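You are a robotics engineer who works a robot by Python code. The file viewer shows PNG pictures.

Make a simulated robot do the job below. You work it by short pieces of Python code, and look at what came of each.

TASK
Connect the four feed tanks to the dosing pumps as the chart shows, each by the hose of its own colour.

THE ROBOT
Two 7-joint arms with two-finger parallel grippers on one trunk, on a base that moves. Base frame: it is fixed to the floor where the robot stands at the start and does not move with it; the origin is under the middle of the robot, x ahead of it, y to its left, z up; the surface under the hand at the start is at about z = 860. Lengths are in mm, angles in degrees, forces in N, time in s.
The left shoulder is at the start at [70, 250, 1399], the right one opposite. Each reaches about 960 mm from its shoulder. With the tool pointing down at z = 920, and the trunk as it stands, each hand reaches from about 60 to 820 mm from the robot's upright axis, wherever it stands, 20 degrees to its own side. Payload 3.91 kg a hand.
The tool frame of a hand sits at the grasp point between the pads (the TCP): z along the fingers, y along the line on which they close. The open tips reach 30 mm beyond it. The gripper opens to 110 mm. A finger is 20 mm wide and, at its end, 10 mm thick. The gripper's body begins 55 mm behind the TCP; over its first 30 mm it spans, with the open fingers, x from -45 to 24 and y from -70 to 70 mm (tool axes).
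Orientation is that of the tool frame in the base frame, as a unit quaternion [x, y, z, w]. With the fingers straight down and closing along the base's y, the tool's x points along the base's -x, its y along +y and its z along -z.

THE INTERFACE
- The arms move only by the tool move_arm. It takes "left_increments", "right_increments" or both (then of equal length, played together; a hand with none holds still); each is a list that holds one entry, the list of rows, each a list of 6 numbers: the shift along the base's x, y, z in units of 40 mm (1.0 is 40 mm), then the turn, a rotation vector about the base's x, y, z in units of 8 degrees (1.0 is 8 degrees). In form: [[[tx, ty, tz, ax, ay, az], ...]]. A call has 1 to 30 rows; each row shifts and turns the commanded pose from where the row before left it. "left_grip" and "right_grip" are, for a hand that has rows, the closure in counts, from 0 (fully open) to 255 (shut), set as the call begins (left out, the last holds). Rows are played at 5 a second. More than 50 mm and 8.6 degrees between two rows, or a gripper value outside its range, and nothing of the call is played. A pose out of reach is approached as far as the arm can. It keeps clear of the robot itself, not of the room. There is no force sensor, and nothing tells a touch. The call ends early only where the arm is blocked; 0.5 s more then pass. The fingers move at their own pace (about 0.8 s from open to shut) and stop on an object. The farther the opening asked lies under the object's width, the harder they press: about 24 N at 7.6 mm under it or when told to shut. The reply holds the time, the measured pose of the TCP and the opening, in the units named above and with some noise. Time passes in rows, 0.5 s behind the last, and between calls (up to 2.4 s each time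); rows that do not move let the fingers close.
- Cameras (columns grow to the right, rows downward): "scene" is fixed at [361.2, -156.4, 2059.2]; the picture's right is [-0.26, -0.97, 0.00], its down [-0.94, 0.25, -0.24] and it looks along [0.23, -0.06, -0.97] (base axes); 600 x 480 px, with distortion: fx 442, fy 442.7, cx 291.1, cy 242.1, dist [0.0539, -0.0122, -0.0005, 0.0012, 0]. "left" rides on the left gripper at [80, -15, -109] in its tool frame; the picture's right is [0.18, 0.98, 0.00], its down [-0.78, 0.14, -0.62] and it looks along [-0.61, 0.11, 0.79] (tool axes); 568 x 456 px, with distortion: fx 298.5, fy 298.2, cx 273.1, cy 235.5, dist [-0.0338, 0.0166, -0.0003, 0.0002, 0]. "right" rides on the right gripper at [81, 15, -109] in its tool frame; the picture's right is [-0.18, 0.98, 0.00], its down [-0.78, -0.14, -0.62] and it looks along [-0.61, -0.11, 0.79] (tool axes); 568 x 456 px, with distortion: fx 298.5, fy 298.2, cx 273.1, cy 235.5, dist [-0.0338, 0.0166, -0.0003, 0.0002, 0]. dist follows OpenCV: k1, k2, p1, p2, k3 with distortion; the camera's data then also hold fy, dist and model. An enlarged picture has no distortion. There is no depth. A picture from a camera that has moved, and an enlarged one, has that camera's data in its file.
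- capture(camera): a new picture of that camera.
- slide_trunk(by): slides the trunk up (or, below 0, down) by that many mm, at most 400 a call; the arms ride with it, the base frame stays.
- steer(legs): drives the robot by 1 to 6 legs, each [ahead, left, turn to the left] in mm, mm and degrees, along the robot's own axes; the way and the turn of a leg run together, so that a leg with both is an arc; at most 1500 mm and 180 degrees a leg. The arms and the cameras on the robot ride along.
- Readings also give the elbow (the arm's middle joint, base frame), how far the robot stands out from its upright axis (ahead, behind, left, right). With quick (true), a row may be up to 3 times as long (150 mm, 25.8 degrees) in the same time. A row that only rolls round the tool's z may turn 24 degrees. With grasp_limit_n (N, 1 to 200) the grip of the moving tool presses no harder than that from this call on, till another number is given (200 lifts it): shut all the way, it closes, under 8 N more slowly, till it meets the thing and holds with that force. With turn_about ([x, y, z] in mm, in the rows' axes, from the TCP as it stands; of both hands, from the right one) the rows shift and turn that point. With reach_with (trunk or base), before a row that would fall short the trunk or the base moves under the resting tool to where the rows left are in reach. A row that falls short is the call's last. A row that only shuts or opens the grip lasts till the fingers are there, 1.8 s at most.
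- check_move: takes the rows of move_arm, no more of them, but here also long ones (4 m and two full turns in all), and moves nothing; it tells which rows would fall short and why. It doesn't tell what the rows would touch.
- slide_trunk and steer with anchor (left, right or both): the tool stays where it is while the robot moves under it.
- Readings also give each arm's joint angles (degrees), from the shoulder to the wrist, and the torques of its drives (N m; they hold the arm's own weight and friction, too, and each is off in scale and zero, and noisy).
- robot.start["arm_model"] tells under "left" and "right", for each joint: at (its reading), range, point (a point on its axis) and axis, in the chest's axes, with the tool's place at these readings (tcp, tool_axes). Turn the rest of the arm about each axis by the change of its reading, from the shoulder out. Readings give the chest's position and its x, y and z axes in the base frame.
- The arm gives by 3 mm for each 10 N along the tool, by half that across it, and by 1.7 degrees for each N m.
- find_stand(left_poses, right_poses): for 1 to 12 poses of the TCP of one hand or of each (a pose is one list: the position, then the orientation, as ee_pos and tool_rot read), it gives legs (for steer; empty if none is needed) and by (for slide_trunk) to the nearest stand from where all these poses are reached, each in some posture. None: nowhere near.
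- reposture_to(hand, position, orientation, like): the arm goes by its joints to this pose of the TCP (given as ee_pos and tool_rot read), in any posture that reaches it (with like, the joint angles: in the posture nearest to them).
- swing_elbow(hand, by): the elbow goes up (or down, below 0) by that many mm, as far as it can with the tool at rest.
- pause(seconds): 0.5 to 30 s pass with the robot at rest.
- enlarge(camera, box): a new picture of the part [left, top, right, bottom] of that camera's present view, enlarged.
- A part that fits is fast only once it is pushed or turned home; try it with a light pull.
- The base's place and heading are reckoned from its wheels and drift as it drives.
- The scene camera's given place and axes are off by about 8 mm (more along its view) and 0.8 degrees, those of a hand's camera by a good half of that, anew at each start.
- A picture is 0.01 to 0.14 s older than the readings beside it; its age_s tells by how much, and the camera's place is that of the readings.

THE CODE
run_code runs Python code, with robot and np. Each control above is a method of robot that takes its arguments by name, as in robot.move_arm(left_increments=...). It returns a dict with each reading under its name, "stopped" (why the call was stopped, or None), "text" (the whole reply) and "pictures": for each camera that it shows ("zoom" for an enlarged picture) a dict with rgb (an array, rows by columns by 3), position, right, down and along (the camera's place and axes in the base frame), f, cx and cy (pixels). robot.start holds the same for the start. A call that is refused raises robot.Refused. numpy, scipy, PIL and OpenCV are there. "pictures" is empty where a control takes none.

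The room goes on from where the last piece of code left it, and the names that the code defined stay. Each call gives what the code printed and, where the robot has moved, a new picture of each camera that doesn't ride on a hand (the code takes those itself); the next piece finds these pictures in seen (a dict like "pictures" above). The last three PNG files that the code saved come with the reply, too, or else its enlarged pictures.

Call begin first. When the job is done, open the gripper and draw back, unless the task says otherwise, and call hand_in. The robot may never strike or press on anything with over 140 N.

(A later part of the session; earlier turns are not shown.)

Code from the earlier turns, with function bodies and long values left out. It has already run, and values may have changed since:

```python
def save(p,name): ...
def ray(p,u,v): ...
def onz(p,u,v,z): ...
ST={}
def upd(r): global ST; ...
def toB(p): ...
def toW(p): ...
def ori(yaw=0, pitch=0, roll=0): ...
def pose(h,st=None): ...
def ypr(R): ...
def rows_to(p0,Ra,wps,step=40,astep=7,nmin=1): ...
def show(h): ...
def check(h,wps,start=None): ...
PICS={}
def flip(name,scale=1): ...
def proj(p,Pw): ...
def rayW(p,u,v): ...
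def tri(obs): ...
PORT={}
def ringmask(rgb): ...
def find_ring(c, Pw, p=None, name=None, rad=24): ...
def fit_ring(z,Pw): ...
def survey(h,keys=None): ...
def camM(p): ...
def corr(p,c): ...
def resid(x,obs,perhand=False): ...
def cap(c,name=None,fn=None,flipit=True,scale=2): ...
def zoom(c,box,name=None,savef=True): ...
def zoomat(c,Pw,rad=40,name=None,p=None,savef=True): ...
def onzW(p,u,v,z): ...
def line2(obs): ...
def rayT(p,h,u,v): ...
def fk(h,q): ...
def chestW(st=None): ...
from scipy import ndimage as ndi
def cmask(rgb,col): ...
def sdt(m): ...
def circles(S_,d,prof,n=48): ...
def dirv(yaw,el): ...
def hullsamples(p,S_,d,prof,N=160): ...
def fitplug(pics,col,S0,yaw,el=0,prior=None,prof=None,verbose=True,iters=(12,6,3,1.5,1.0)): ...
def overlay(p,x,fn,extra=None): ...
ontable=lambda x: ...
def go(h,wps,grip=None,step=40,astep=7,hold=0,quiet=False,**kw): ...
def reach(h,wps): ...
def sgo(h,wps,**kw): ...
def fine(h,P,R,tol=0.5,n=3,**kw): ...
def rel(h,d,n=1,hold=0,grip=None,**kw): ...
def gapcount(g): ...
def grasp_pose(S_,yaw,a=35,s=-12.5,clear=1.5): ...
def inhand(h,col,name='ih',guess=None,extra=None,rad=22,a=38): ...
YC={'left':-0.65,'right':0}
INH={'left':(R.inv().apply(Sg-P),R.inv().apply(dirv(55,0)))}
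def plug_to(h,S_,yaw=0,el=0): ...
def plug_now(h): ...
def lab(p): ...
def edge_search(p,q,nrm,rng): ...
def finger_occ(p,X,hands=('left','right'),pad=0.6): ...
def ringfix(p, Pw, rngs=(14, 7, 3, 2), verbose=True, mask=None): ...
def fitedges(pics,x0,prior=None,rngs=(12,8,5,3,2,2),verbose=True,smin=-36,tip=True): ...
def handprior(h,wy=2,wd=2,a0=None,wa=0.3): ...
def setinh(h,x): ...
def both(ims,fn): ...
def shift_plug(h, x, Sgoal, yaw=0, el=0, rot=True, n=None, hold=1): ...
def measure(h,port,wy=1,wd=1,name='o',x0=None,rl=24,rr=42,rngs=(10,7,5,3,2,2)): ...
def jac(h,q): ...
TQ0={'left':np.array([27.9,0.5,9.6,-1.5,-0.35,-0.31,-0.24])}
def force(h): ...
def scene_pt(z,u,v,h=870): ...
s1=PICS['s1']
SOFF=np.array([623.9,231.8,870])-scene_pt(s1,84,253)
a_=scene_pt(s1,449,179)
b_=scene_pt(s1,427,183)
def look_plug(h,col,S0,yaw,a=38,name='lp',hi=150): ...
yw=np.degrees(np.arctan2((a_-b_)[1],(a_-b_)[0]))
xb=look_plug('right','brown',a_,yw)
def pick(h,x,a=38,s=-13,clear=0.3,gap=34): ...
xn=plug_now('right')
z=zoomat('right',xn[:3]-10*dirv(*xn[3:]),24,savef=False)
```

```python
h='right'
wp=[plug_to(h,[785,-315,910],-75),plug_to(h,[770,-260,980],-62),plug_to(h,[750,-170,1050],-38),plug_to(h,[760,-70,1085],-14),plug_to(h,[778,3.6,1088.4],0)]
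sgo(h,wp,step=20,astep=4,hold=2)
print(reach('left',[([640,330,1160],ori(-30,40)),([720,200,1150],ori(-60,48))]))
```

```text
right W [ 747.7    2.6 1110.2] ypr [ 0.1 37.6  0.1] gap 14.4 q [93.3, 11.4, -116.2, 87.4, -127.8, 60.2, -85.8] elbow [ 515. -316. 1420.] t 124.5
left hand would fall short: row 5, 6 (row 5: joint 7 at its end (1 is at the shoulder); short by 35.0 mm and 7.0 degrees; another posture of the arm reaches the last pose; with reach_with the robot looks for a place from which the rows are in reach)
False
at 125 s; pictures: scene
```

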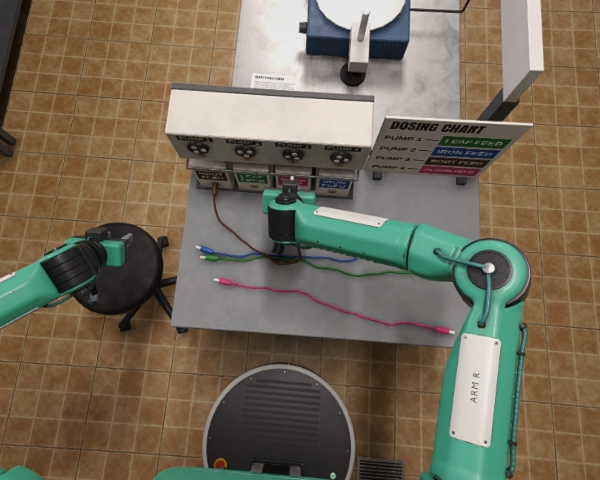

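```python
def observer(h,port,side=None,cands=None,via=None):
    # h is the observing hand; its camera is aimed at the port from the side
    sg=1 if h=='left' else -1; Pw=PORT[port]
    for yaw,pt,dist in (cands or [(60,48,200),(55,52,200),(50,52,200),(45,52,200),(40,50,210)]):
        R=ori(-sg*yaw,pt); P=Pw+[-15,0,0]-dist*dirv(-sg*(yaw-4),0)+[0,0,57-(pt-48)*4.5]
        P[2]=max(P[2],950)
        wp=(via or [])+[(P,R)]
        p0,Ra=pose(h); rows=rows_to(p0,Ra,wp,step=100,astep=15)
        r=robot.check_move(**{h+'_increments':[[list(map(float,x)) for x in rows]]})
        if 'every row is in reach' in r['text']:
            print('observer',yaw,pt,P.round()); return wp
    print('no observer pose'); return None
wp=observer('left','P3',via=[([640,300,1160],ori(-15,45))])
sgo('left',wp,hold=2)
cap('left','l7')
xf=measure('right','P3',rl=26); setinh('right',xf)
```

```text
observer 55 52 [ 690.  159. 1127.]
left W [ 693.7  156.7 1124.6] ypr [-54.8  52.1  -0.5] gap 39.7 q [105.7, 43.7, -136.2, 104.7, -118.1, 1.4, -147.7] elbow [ 415.  514. 1464.] t 128.4
 ring shift mm [ 0.96 -0.59 -0.48] n 41
 ring shift mm [-0.18 -0.51 -0.16] n 120
 edge fit [ 777.6     3.57 1086.52    0.08    0.01] [(101, 0.44), (8, 0.41), (35, 0.6), (34, 1.05)]
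 tip minus port [-37.7   -0.01  -1.88]  shoulder gap 53.7
 in hand S [-9.08  0.8  36.68] d [-0.79  0.    0.61] a 37.5
at 128 s; pictures: scene, l7.png, o.png
```

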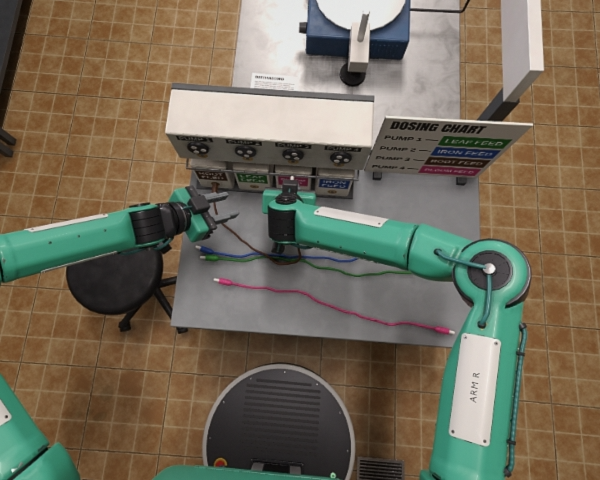

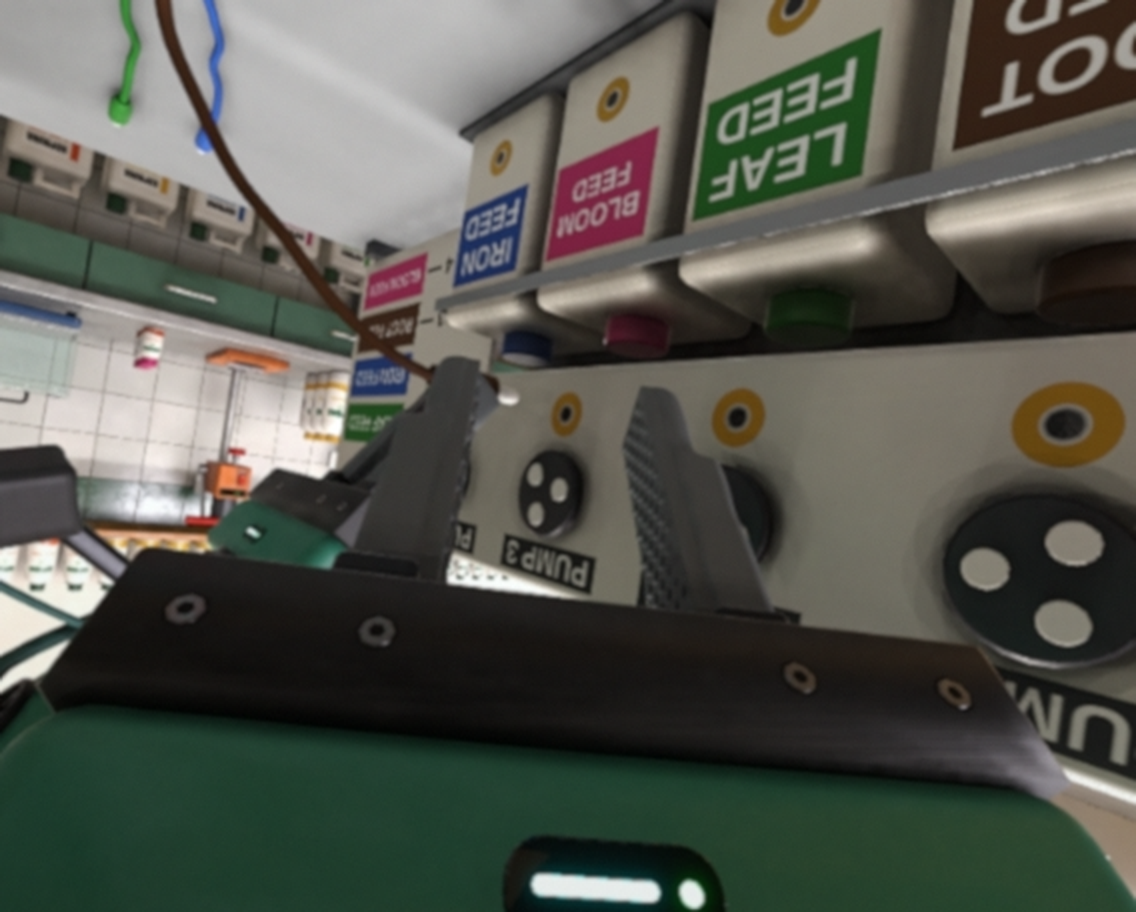

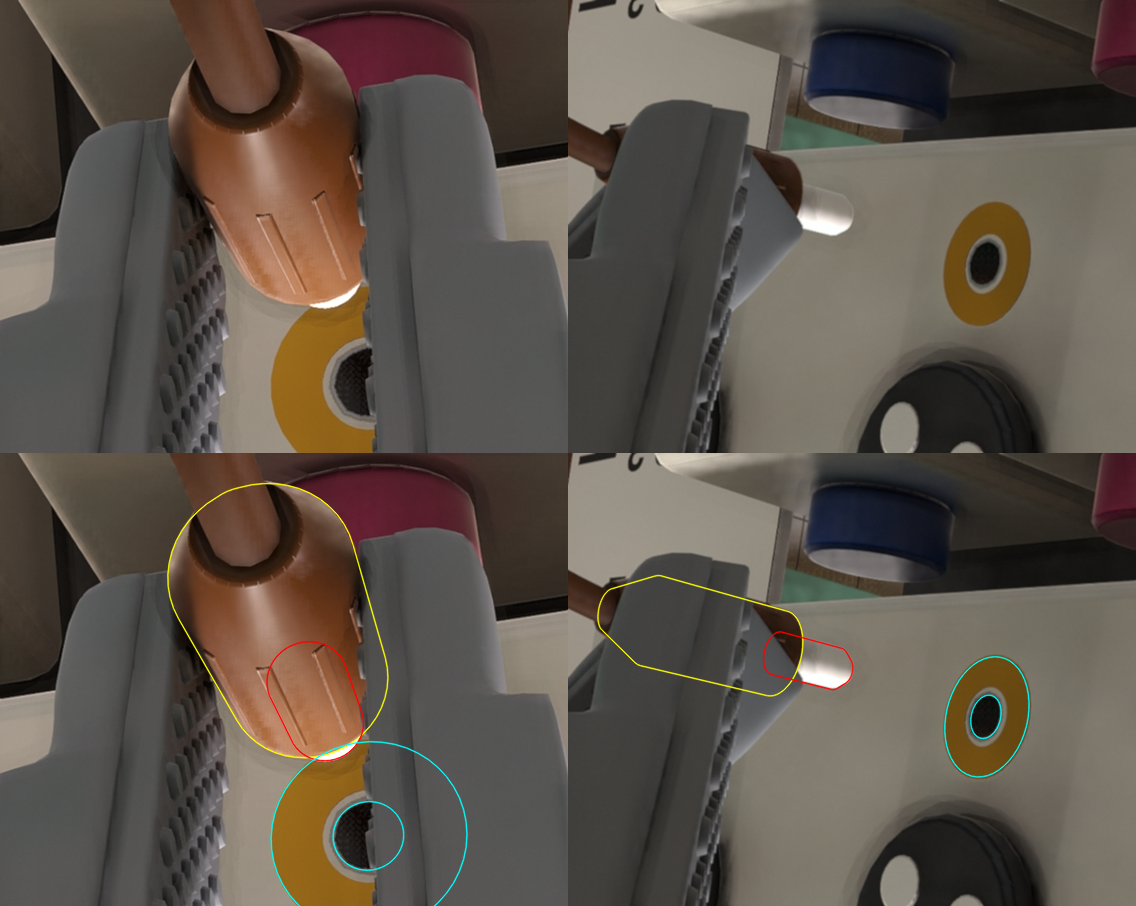

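```python
rel('left',[0,0,0],grip=0,hold=1)
shift_plug('right',xf,PORT['P3']-[23,0,0],rot=False)
xf=measure('right','P3',rl=26); setinh('right',xf)
```

```text
right W [ 777.5    3.1 1112.2] ypr [ 0.1 37.6  0.1] gap 14.4 q [93.5, 10.2, -115.3, 81.9, -124.8, 58.4, -90.7] elbow [ 514. -306. 1411.] t 131.8
 ring shift mm [0.93 1.75 0.  ] n 28
 ring shift mm [ 0.06 -0.17 -0.1 ] n 106
 edge fit [ 808.16    3.63 1088.69   -0.15    0.38] [(97, 0.52), (9, 0.29), (65, 2.38), (31, 0.43)]
 tip minus port [-7.14 -0.01  0.4 ]  shoulder gap 23.1
 in hand S [-9.92  0.43 37.3 ] d [-0.8 -0.   0.6] a 37.2
at 132 s; pictures: scene, o.png
```

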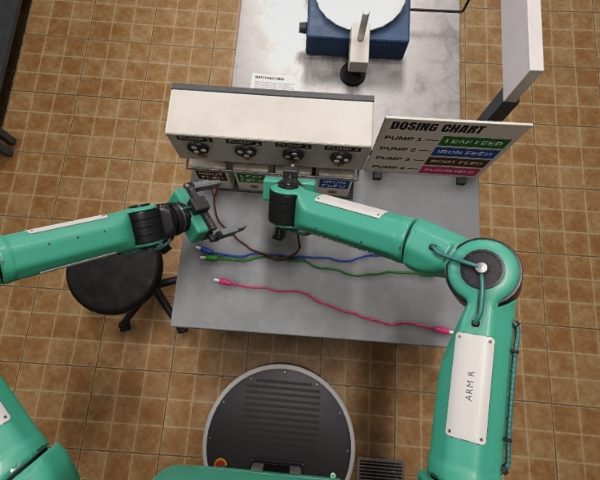

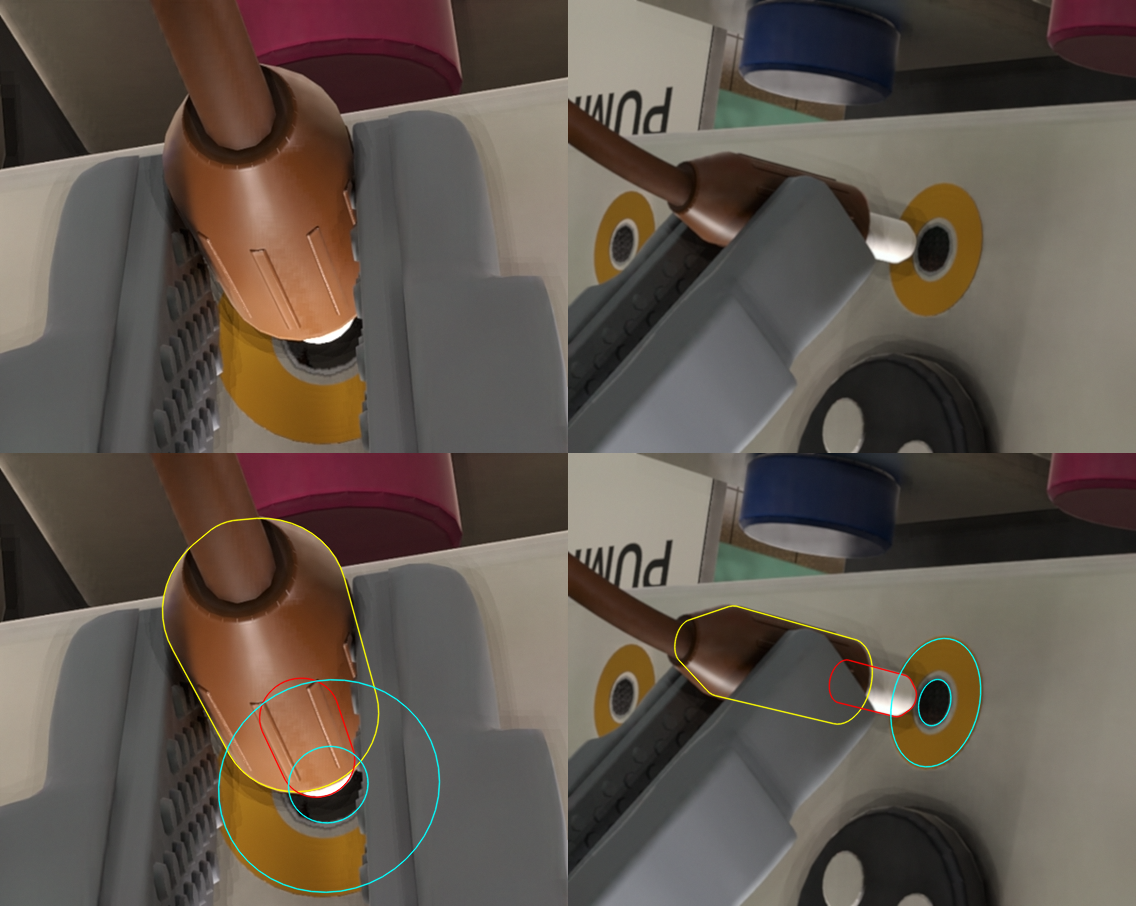

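```python
def enter(h,xf,port,depth=5):
    e=xf[:3]+16*dirv(*xf[3:])-PORT[port]
    rel(h,[-e[0]-3,-e[1],-e[2]],n=2,hold=1); TQ0[h]=np.array(ST[h+'_joint torques']); p0=pose(h)[0]; print(p0)
    rel(h,[3+depth,0,0],n=4,hold=1); print(pose(h)[0]-p0,'F',force(h))
    return p0   # hand position with the tip 3 mm before the face; home is 18 mm on
def push_home(h,p0,cmd,fmax=22,cmax=30):
    while cmd<cmax:
        st=4 if cmd<13 else 2
        rel(h,[st,0,0],n=2,hold=1); cmd+=st; d=pose(h)[0]-p0; F=force(h); print('cmd',cmd,d,'F',F)
        if F[0]>fmax or (d[0]>17 and cmd-d[0]>4.5): break
    return cmd
p0=enter('right',xf,'P3')
x2=measure('right','P3',rl=26)
```

```text
[ 781.56    3.44 1113.2 ]
[ 6.13  0.31 -1.5 ] F [ 0.96  1.19 -0.91]
 ring shift mm [ 0.48 -1.17 -0.05] n 24
 ring shift mm [ 0.09 -0.17 -0.09] n 88
 edge fit [ 817.91    3.76 1088.5    -0.21    1.13] [(100, 0.34), (62, 1.26), (6, 2.2)]
 tip minus port [2.6  0.1  0.42]  shoulder gap 13.4
at 134 s; pictures: scene, o.png
```

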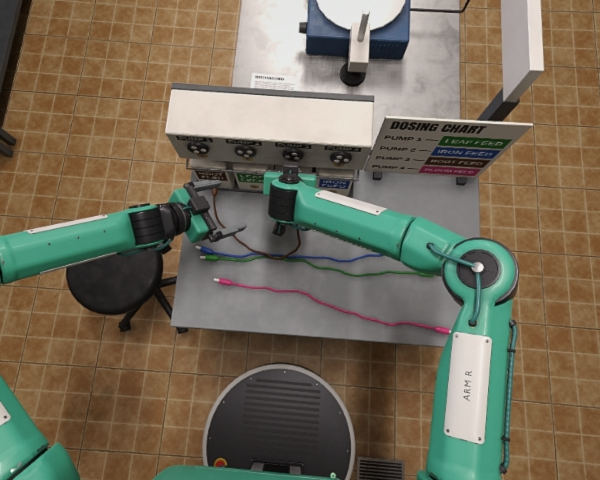

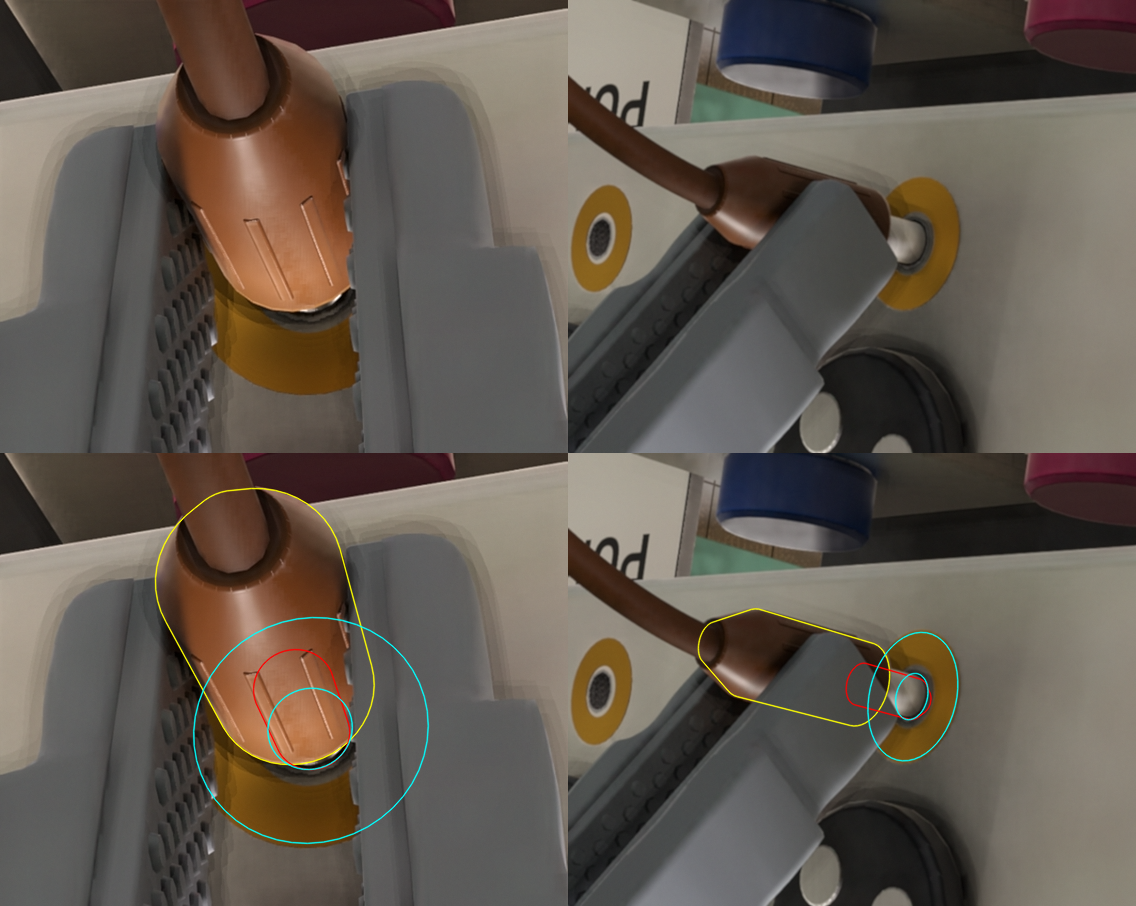

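```python
cmd=push_home('right',p0,8)
x2=measure('right','P3',rl=26)
```

```text
cmd 12 [ 9.8   0.41 -0.6 ] F [ 4.09  1.47 -0.65]
cmd 16 [13.31  0.67 -0.6 ] F [ 4.48  1.24 -2.3 ]
cmd 18 [14.18  1.5  -1.9 ] F [ 7.69  1.55 -2.32]
cmd 20 [15.28 -0.77 -1.  ] F [10.54  2.13 -1.46]
cmd 22 [17.65  0.05 -0.8 ] F [ 9.76  0.7  -1.52]
cmd 24 [19.51 -0.16 -1.5 ] F [11.03  2.37 -2.33]
cmd 26 [19.7  -0.09 -1.3 ] F [14.66  2.78  2.25]
 ring shift mm [ 0.69  0.72 -0.  ] n 18
 ring shift mm [ 0.15  0.04 -0.02] n 44
 edge fit [ 830.89    4.11 1088.37    0.97   -0.13] [(73, 0.5), (49, 1.69)]
 tip minus port [15.58  0.78 -0.06]  shoulder gap 0.4
at 139 s; pictures: scene, o.png
```

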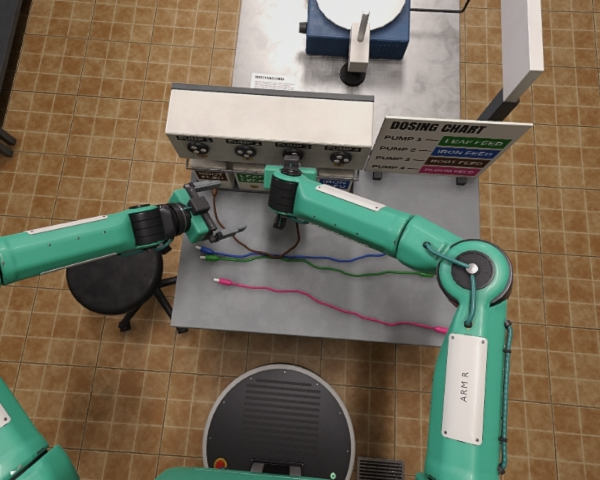

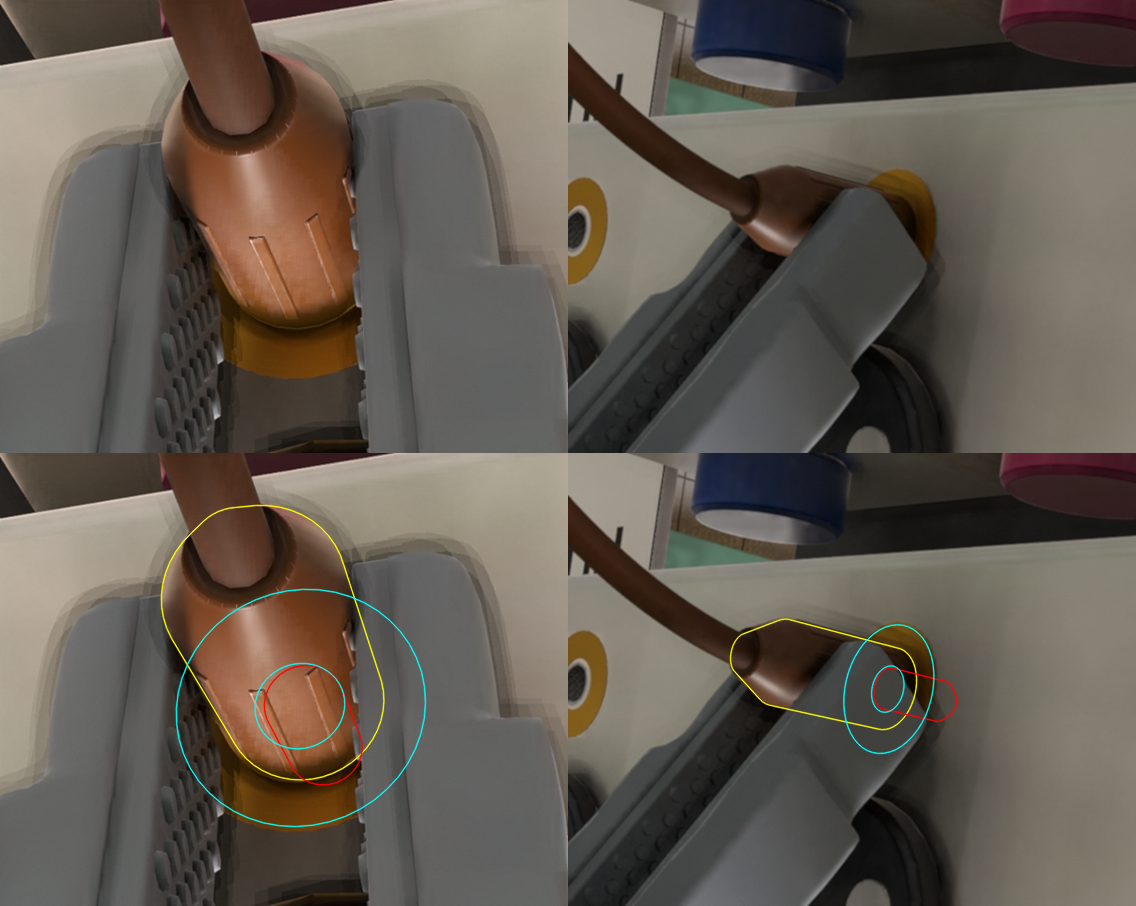

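```python
def pulltest(h,p0,cmd):
    d0=(pose(h)[0]-p0)[0]; over=cmd-d0
    rel(h,[-over,0,0],n=2,hold=1); print('neutral',pose(h)[0]-p0,'F',force(h))
    rel(h,[-4.5,0,0],n=3,hold=2); d1=(pose(h)[0]-p0)[0]; print('pull',pose(h)[0]-p0,'F',force(h))
    rel(h,[5.5,0,0],n=2,hold=1); print('back',pose(h)[0]-p0,'F',force(h))
    return d0-d1<1.2
def release(h,back=(-60,0,90),gap=38):
    rel(h,[-1,0,0],grip=gapcount(gap),hold=2)
    p0,Ra=pose(h); u=-Ra.apply([0,0,1])
    sgo(h,[(p0+35*u,Ra),(p0+np.array(back),Ra)],step=15)
ok=pulltest('right',p0,cmd); print(ok)
if ok:
    release('right')
    z=zoomat('left',PORT['P3']-[15,0,0],40,'z8')
```

```text
neutral [19.45 -0.28 -1.6 ] F [2.27 0.36 0.26]
pull [18.7  -0.54 -0.6 ] F [-8.58 -0.29 -1.3 ]
back [18.79 -0.51 -0.4 ] F [-0.5   1.89 -2.68]
True
right W [ 741.5    4.2 1201.7] ypr [-0.1 37.8 -0. ] gap 38.3 q [101.6, 13.4, -111.5, 92.2, -119.4, 65.6, -90.2] elbow [ 506. -332. 1468.] t 145.0
at 145 s; pictures: scene, z8.png
```

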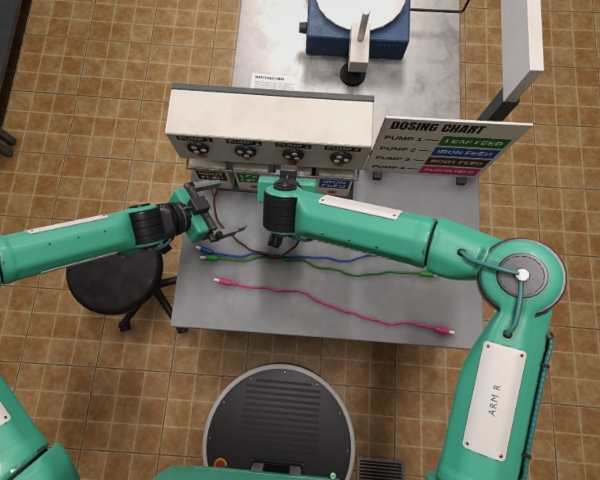

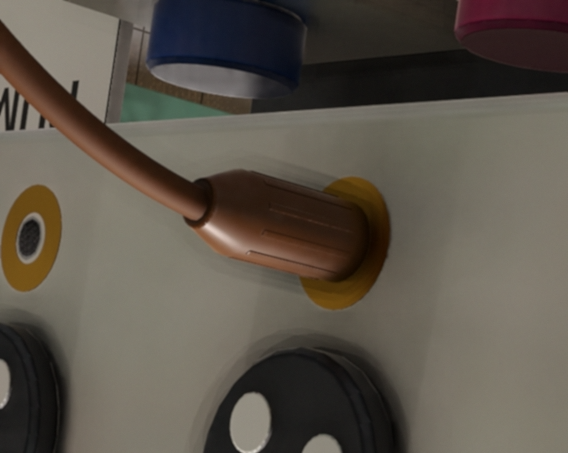

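```python
sgo('right',[([640,-150,1200],ori(10,35)),([600,-330,1080],ori(35,35))],grip=0)
sgo('left',[([620,300,1150],ori(-25,35)),([600,360,1100],ori(-25,25))])
z=zoom('scene',[160,140,490,360],'s2')
cap('right','r5');cap('left','l8');
```

```text
right W [ 599.7 -332.6 1081.5] ypr [35.1 35.2  0.3] gap 109.9 q [99.9, 69.4, -128.3, 115.9, -114.9, 28.5, -156.9] elbow [ 270. -619. 1412.] t 147.7
left W [ 600.3  361.3 1100.4] ypr [-25.2  24.9  -0.1] gap 110.0 q [104.8, 71.0, -127.6, 115.6, -107.9, 43.5, -153.4] elbow [ 268.  622. 1427.] t 150.5
at 151 s; pictures: scene, s2.png, r5.png, l8.png
```

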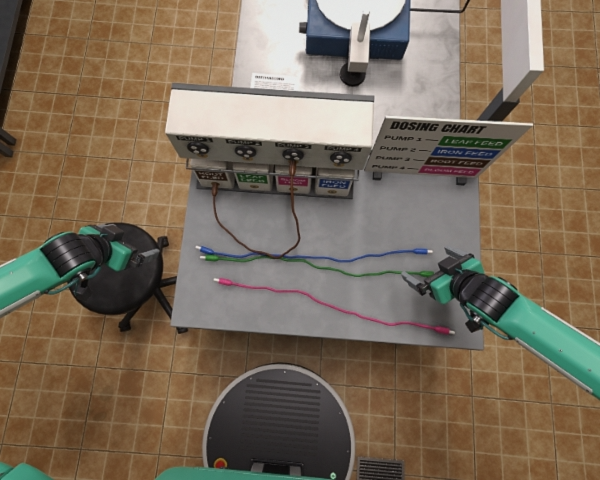

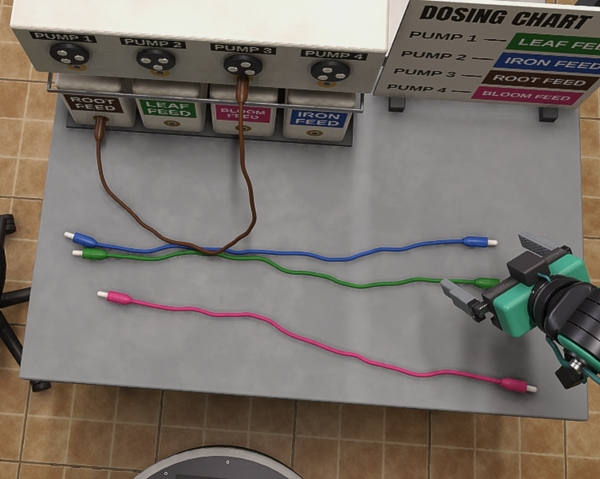

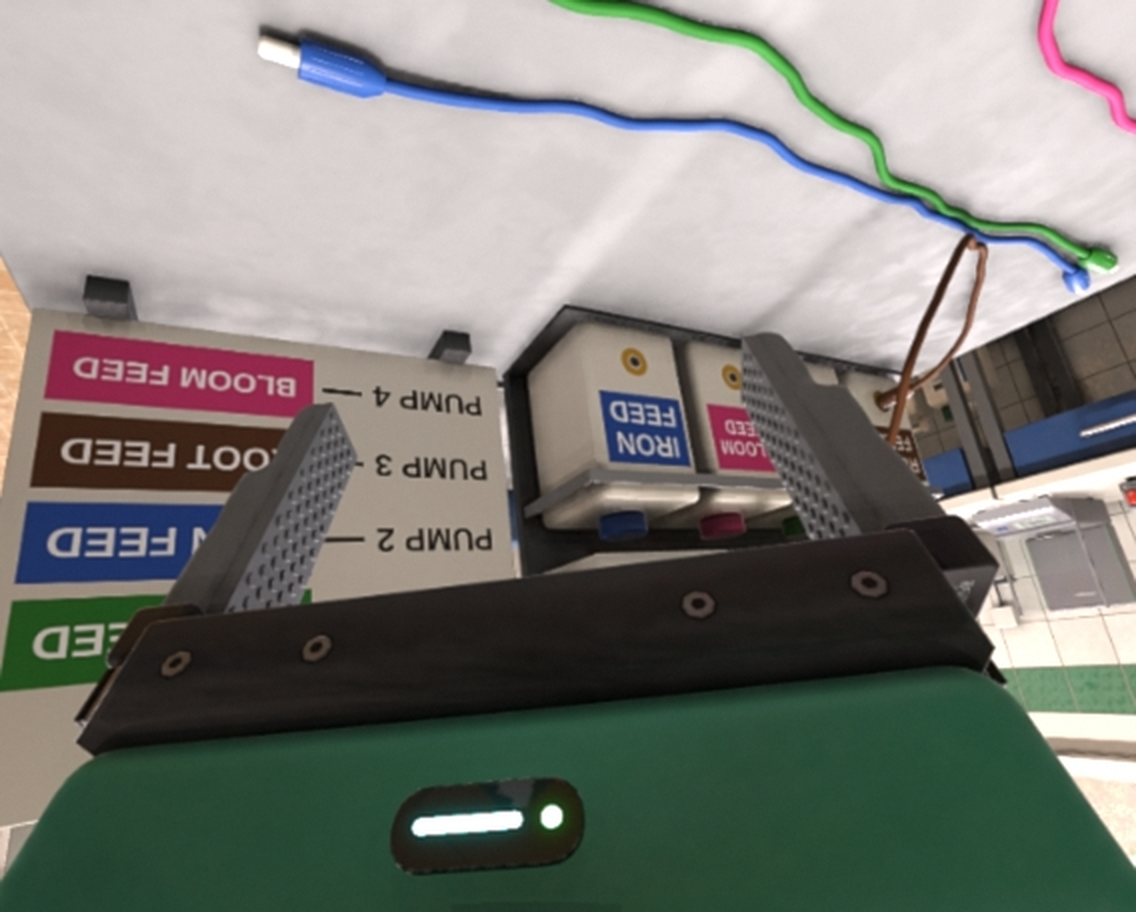

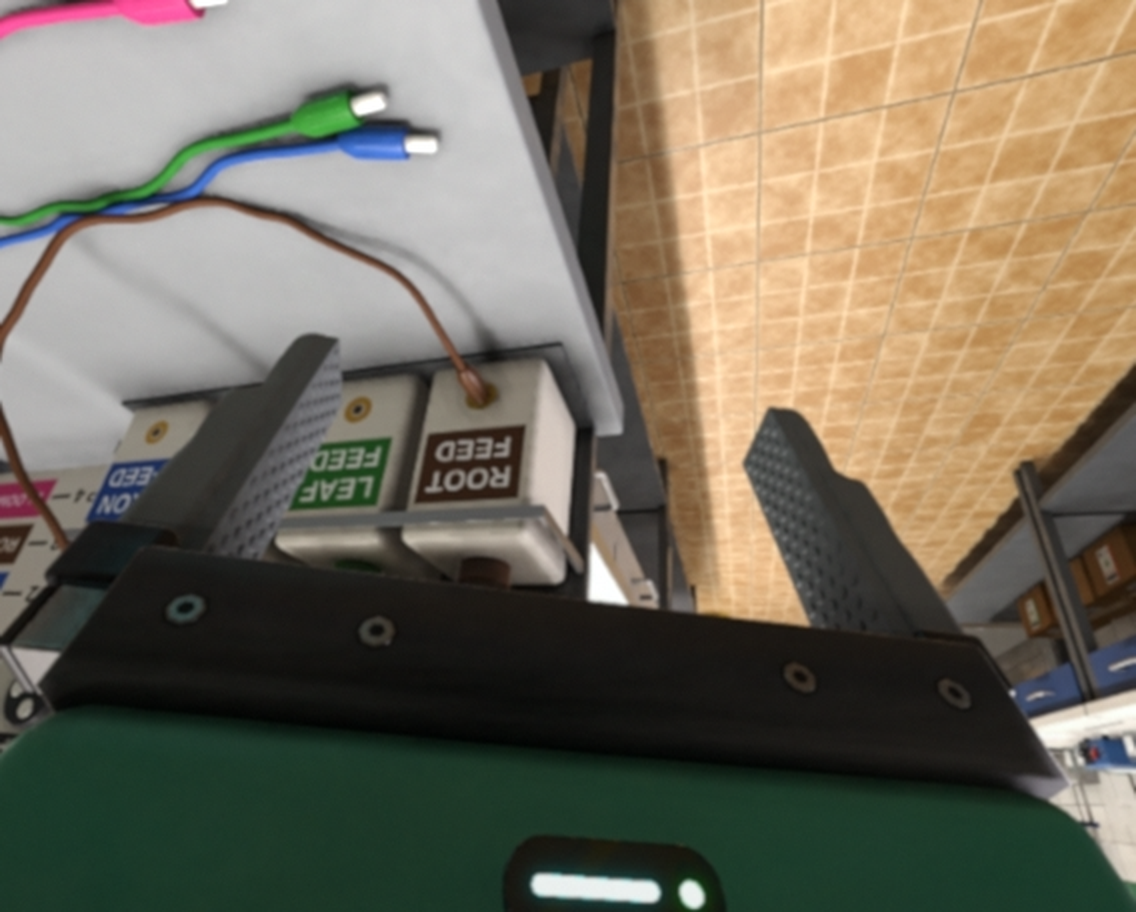

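```python
def hose3d(col,ps,others,zr=(864,1110),minlen=0):
    m=cmask(ps['rgb'],col); out=[]
    D=[ndi.distance_transform_edt(~cmask(p['rgb'],col)) for p in others]
    return m,D
s2=PICS['s2']
Ds=[(p,ndi.distance_transform_edt(~cmask(p['rgb'],'brown'))) for p in (PICS['l8'],PICS['r5'])]
for uv in [(242,110),(242,130),(243,150),(248,180),(253,205),(252,222),(238,241),(215,253),(180,245),(140,225),(108,197),(99,160)]:
    zs=np.arange(864,1100,2.); Pp=np.array([onzW(s2,*uv,z_) for z_ in zs])+SOFF*((2059-zs)/1190)[:,None]
    o=[]
    for p,D in Ds:
        q=proj(p,Pp); d=ndi.map_coordinates(D,[q[:,1],q[:,0]],order=1,cval=99); o.append(d)
    k=(np.minimum(o[0],15)+np.minimum(o[1],15)).argmin(); print(uv,Pp[k].round(),o[0][k].round(1),o[1][k].round(1))
a_=scene_pt(s2,75,236); b_=scene_pt(s2,97,243); yw=np.degrees(np.arctan2((a_-b_)[1],(a_-b_)[0])); print(a_,yw)
sgo('left',([640,240,1010],ori(75,5)),grip=gapcount(60),hold=2)
z=zoomat('left',a_-[8,12,0],55,'z9')
xb=fitplug([z],'blue',a_,yw,prior=lambda x:[(x[2]-869.6)*10,x[4]*5],iters=(40,20,10,5,2.5,1.5))
xg=fitplug([z],'green',[624,232,870],90,prior=lambda x:[(x[2]-869.6)*10,x[4]*5],iters=(40,20,10,5,2.5,1.5))
both([overlay(z,xb,None),overlay(z,xg,None)],'z9.png')
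```

```text
(242, 110) [863.  12. 886.] 36.0 4.4
(242, 130) [826.   9. 898.] 51.9 0.4
(243, 150) [ 739.    0. 1058.] 1.7 25.8
(248, 180) [ 707.   -8. 1030.] 0.1 8.1
(253, 205) [ 681.  -17. 1000.] 0.0 0.0
(252, 222) [666. -17. 966.] 11.8 0.0
(238, 241) [646.   1. 928.] 0.0 0.0
(215, 253) [633.  35. 898.] 0.0 0.0
(180, 245) [619.  77. 998.] 0.4 0.0
(140, 225) [674. 153. 868.] 0.3 4.3
(108, 197) [709. 203. 884.] 0.1 7.5
(99, 160) [763. 221. 896.] 0.0 0.0
[648.87 248.42 870.  ] 76.40882362462229
left W [ 640.5  243.4 1012.8] ypr [75.   5.3  0. ] gap 60.1 q [84.6, 42.0, -111.5, 96.3, -101.7, 69.0, -46.1] elbow [ 431.  498. 1359.] t 154.7
fit blue [650.71 248.97 869.77  75.14  -0.11] inl 0.83 med 1.40
fit green [626.57 232.77 869.65  89.81  -0.07] inl 0.96 med 0.31
at 155 s; pictures: scene, z9.png
```

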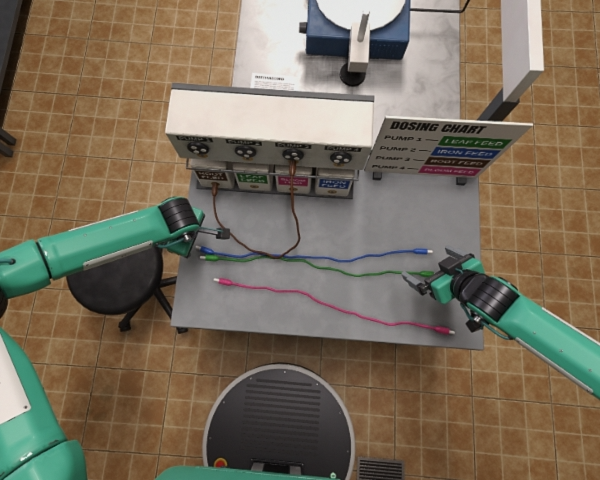

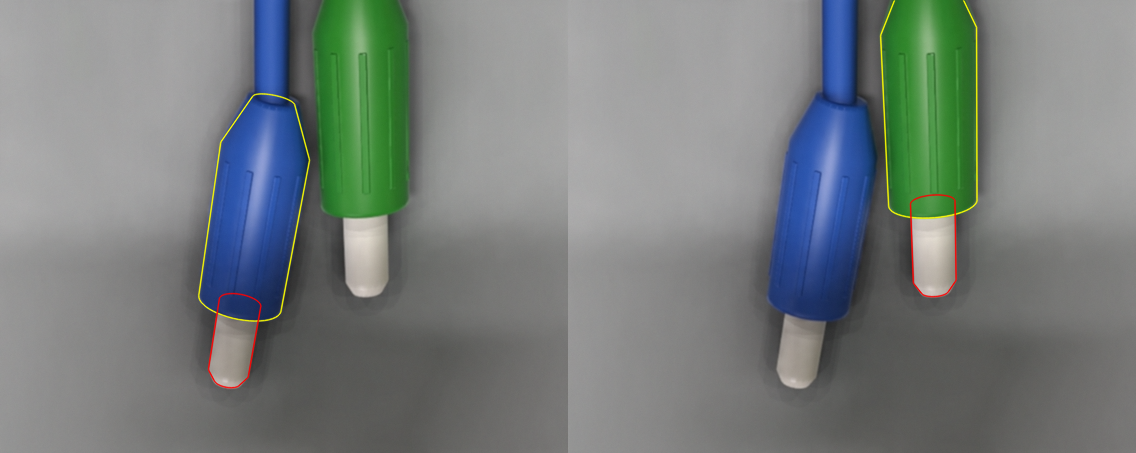

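```python
d=dirv(xb[3],0); R=ori(xb[3],0); tipc=xb[:3]+13*d; tipc[2]=864.0; P=tipc+[0,0,30]
sgo('left',(P+[0,0,25],R),grip=gapcount(20),step=20,hold=2)
fine('left',P+[0,0,12],R,n=2)
z=zoomat('left',xb[:3],40,'z10')
fine('left',P,R,n=2,tol=0.8)
z=zoomat('left',xb[:3],40,'z11')
```

```text
left W [652.6 261.2 915.3] ypr [75.1 -0.3  0. ] gap 20.2 q [74.6, 39.7, -111.3, 83.5, -99.7, 57.8, -55.6] elbow [ 434.  490. 1307.] t 156.2
left W [652.1 260.7 905.5] ypr [75.3  0.3 -0.2] gap 20.2 q [73.6, 39.1, -111.5, 82.7, -100.8, 57.1, -54.7] elbow [ 432.  485. 1297.] t 157.4
left W [654.  262.2 894. ] ypr [74.9 -0.3 -0.1] gap 20.2 q [72.4, 38.4, -111.3, 80.6, -100.2, 56.1, -56.7] elbow [ 431.  477. 1296.] t 158.6
at 159 s; pictures: scene, z10.png, z11.png
```

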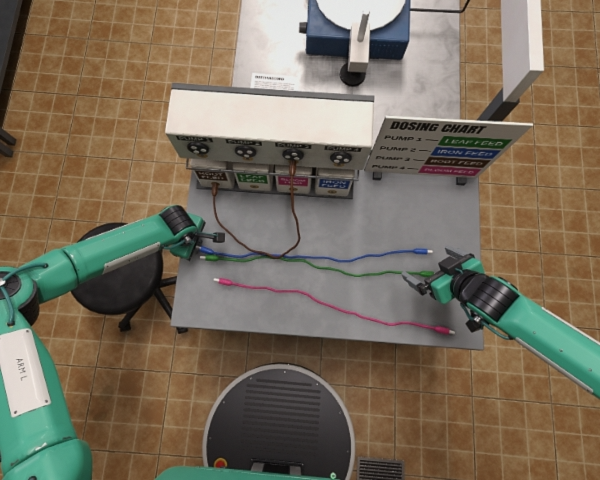

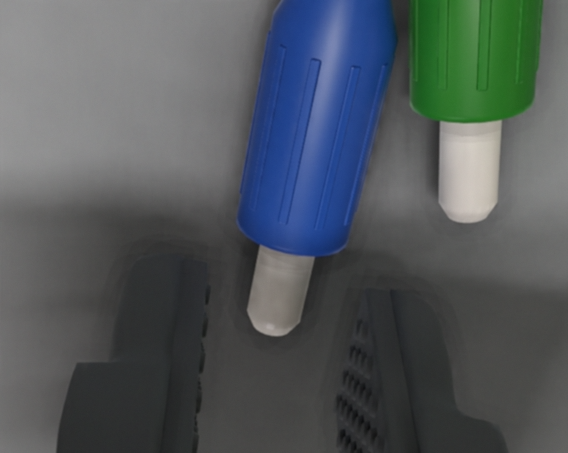

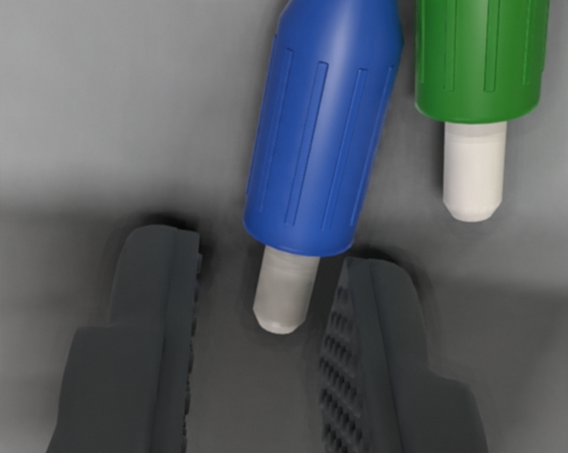

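```python
rel('left',[0,0,0],grip=gapcount(4.5),hold=2); show('left')
rel('left',[0,0,3],n=1)
rel('left',[26,-8,0],n=5,hold=1)
rel('left',[0,0,-2.5],n=1,hold=1)
rel('left',[0,0,0],grip=gapcount(20),hold=2)
rel('left',[0,0,40],n=4,hold=1)
xb=look_plug('left','blue',xb[:3]+[26,-8,0],xb[3],hi=130)
```

```text
left W [654.1 262.1 894.2] ypr [74.9 -0.3  0. ] gap 6.6 q [72.5, 38.4, -111.2, 80.6, -100.1, 56.2, -56.7] elbow [ 431.  477. 1296.] t 159.6
left W [ 672.2  231.  1000.9] ypr [75.1  4.7 -0.2] gap 41.7 q [82.8, 37.6, -110.7, 88.6, -99.8, 67.6, -49.2] elbow [ 448.  473. 1351.] t 166.3
fit blue [677.89 239.33 870.36  70.17  -0.03] inl 0.86 med 0.68
 edge fit [677.88 239.43 870.24  70.39   0.16] [(129, 0.18), (45, 0.14)]
left W [667.9 210.8 950.2] ypr [70.4 38.1  0.1] gap 41.7 q [80.7, 20.0, -123.8, 83.3, -120.0, 83.8, -31.7] elbow [ 498.  367. 1324.] t 167.9
 edge fit [678.09 239.83 869.58  70.9    2.02] [(129, 1.52), (46, 0.41), (127, 2.39), (27, 1.96)]
at 168 s; pictures: scene, lp.png
```

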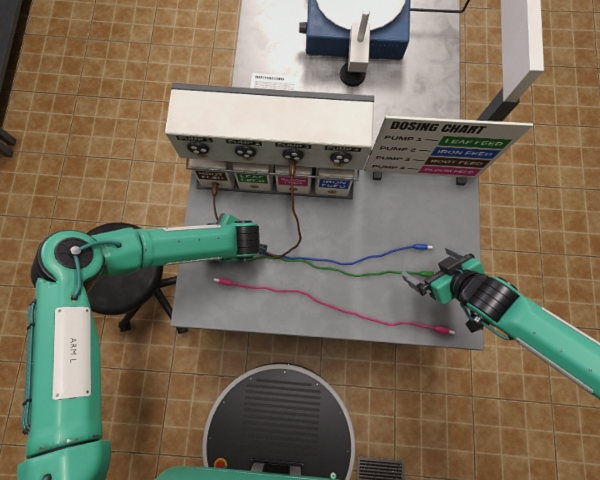

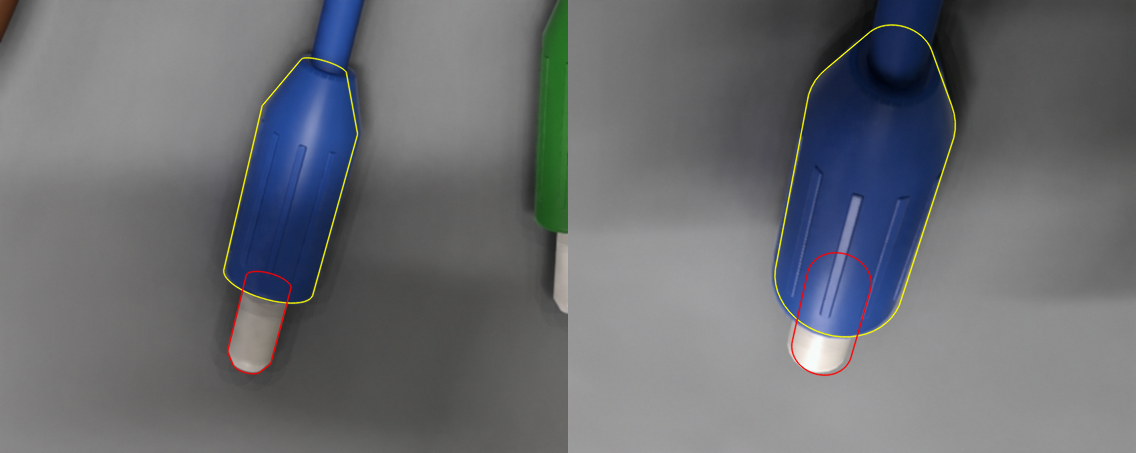

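```python
pick('left',xb,s=-14)
xn=plug_now('left'); z=zoomat('left',xn[:3]-10*dirv(*xn[3:]),24,savef=False); both([z['rgb'],overlay(z,xn,None)],'o.png')
h='left'
sgo(h,[plug_to(h,[675,238,900],68),plug_to(h,[660,225,960],55)],step=15,astep=4,hold=2)
p=cap('right'); z=zoomat('right',[660,80,920],130,'z12',p)
```

```text
left W [668.2 210.1 898.8] ypr [70.4 38.2 -0. ] gap 33.5 q [75.8, 17.5, -124.8, 77.0, -122.1, 80.3, -31.3] elbow [ 500.  348. 1293.] t 169.9
left W [667.8 212.2 894. ] ypr [71.  37.6 -0.3] gap 33.5 q [75.3, 17.4, -124.6, 76.2, -122.1, 79.7, -31.3] elbow [ 494.  346. 1292.] t 171.1
left W [667.5 211.8 894.1] ypr [70.9 37.9 -0. ] gap 14.6 q [75.3, 17.2, -124.7, 76.0, -121.9, 80.1, -31.4] elbow [ 496.  347. 1290.] t 172.9
 in hand S [-8.58 -0.81 37.77] d [-0.79 -0.    0.61] a 37.9
left W [640.6 198.9 984.5] ypr [54.9 38.1  0.1] gap 14.6 q [86.6, 22.8, -127.3, 97.4, -126.2, 82.1, -34.7] elbow [ 496.  384. 1362.] t 175.0
at 175 s; pictures: scene, o.png, z12.png
```

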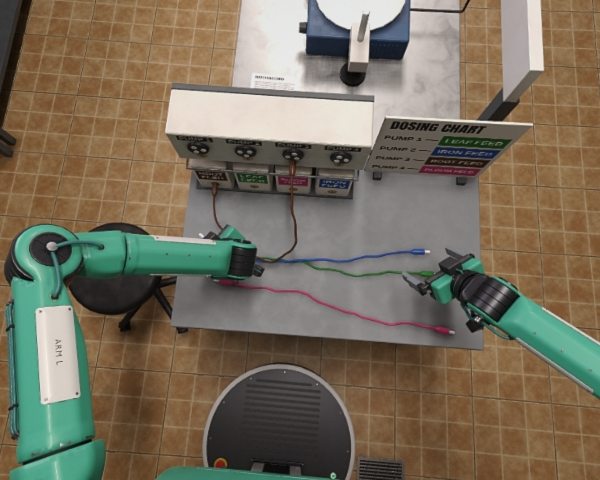

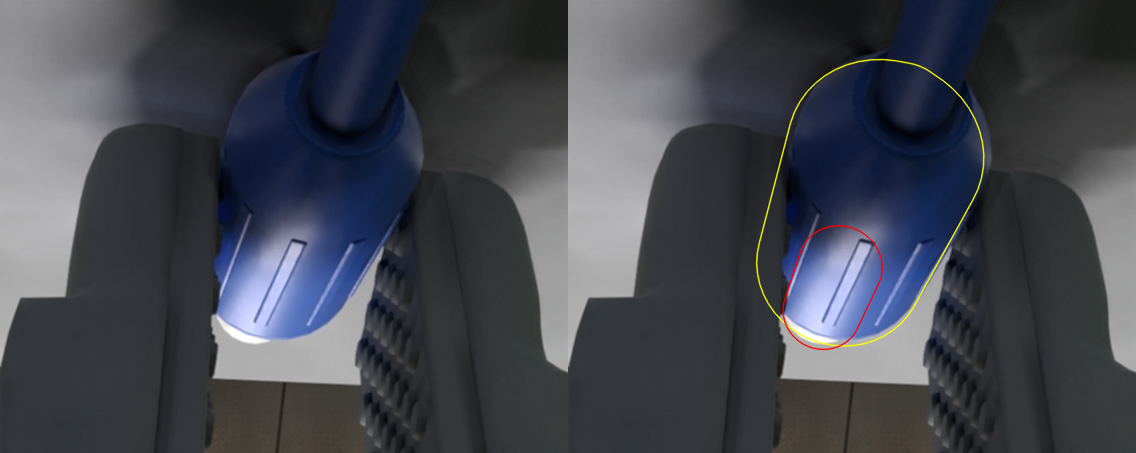

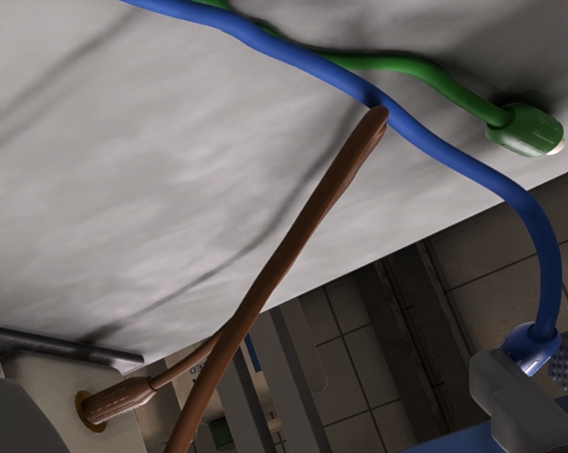

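```python
sgo(h,[plug_to(h,[595,225,975],58),plug_to(h,[600,195,1060],45)],step=15,astep=4,hold=2)
p=cap('right','r6')
```

```text
left W [ 582.5  175.3 1085.1] ypr [45.2 37.8  0.3] gap 14.6 q [97.4, 26.2, -125.3, 117.5, -123.9, 88.7, -35.3] elbow [ 488.  407. 1432.] t 177.9
at 178 s; pictures: scene, r6.png
```

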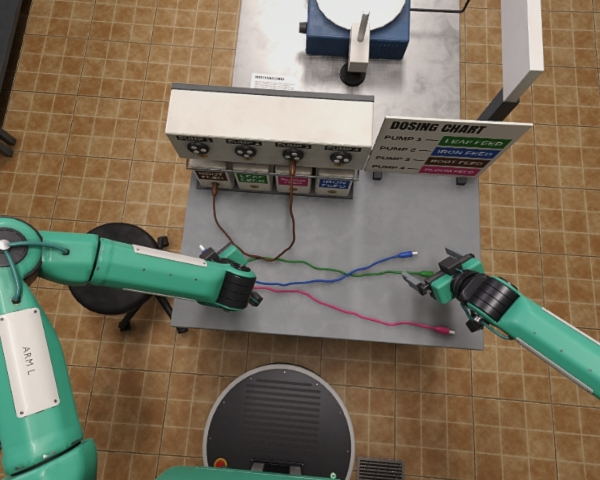

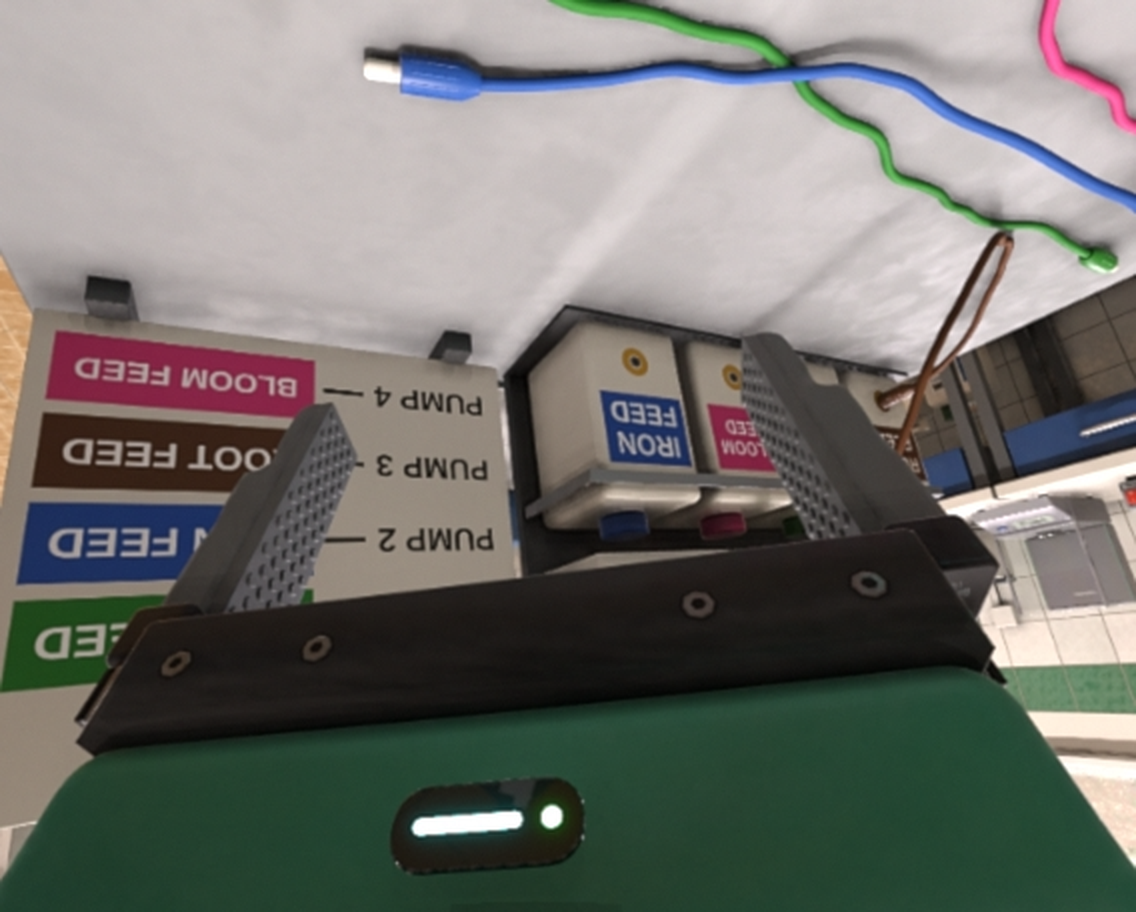

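```python
sgo(h,[plug_to(h,[690,155,1095],22),plug_to(h,[778,113.4,1088.4],0)],step=20,astep=4,hold=2)
wp=observer('right','P2',via=[([620,-230,1160],ori(35,45))],cands=[(60,48,220),(55,52,220),(50,52,220),(45,52,220)])
sgo('right',wp,hold=2)
cap('right','r7')
xf=measure('left','P2',rl=26); setinh('left',xf)
```

```text
left W [ 745.9  114.4 1113.7] ypr [ 0.1 37.8 -0.4] gap 14.6 q [101.1, 25.3, -125.9, 97.9, -129.4, 51.9, -84.3] elbow [ 489.  402. 1460.] t 181.0
observer 60 48 [ 693.  -69. 1145.]
right W [ 691.6  -65.7 1146.1] ypr [60.3 47.9 -0.3] gap 109.9 q [102.0, 33.9, -126.1, 102.1, -98.0, 11.8, -166.1] elbow [ 455. -463. 1462.] t 184.9
 ring shift mm [ 0.28 -0.21 -0.15] n 35
 ring shift mm [ 0.22  1.05 -0.1 ] n 120
 edge fit [ 775.98  115.49 1087.15   -0.54    0.29] [(108, 0.47), (11, 0.13), (80, 0.63), (38, 1.48)]
 tip minus port [-39.32   1.94  -1.17]  shoulder gap 55.3
 in hand S [-7.35 -0.49 39.1 ] d [-0.8  -0.01  0.61] a 37.4
at 185 s; pictures: scene, r7.png, o.png
```

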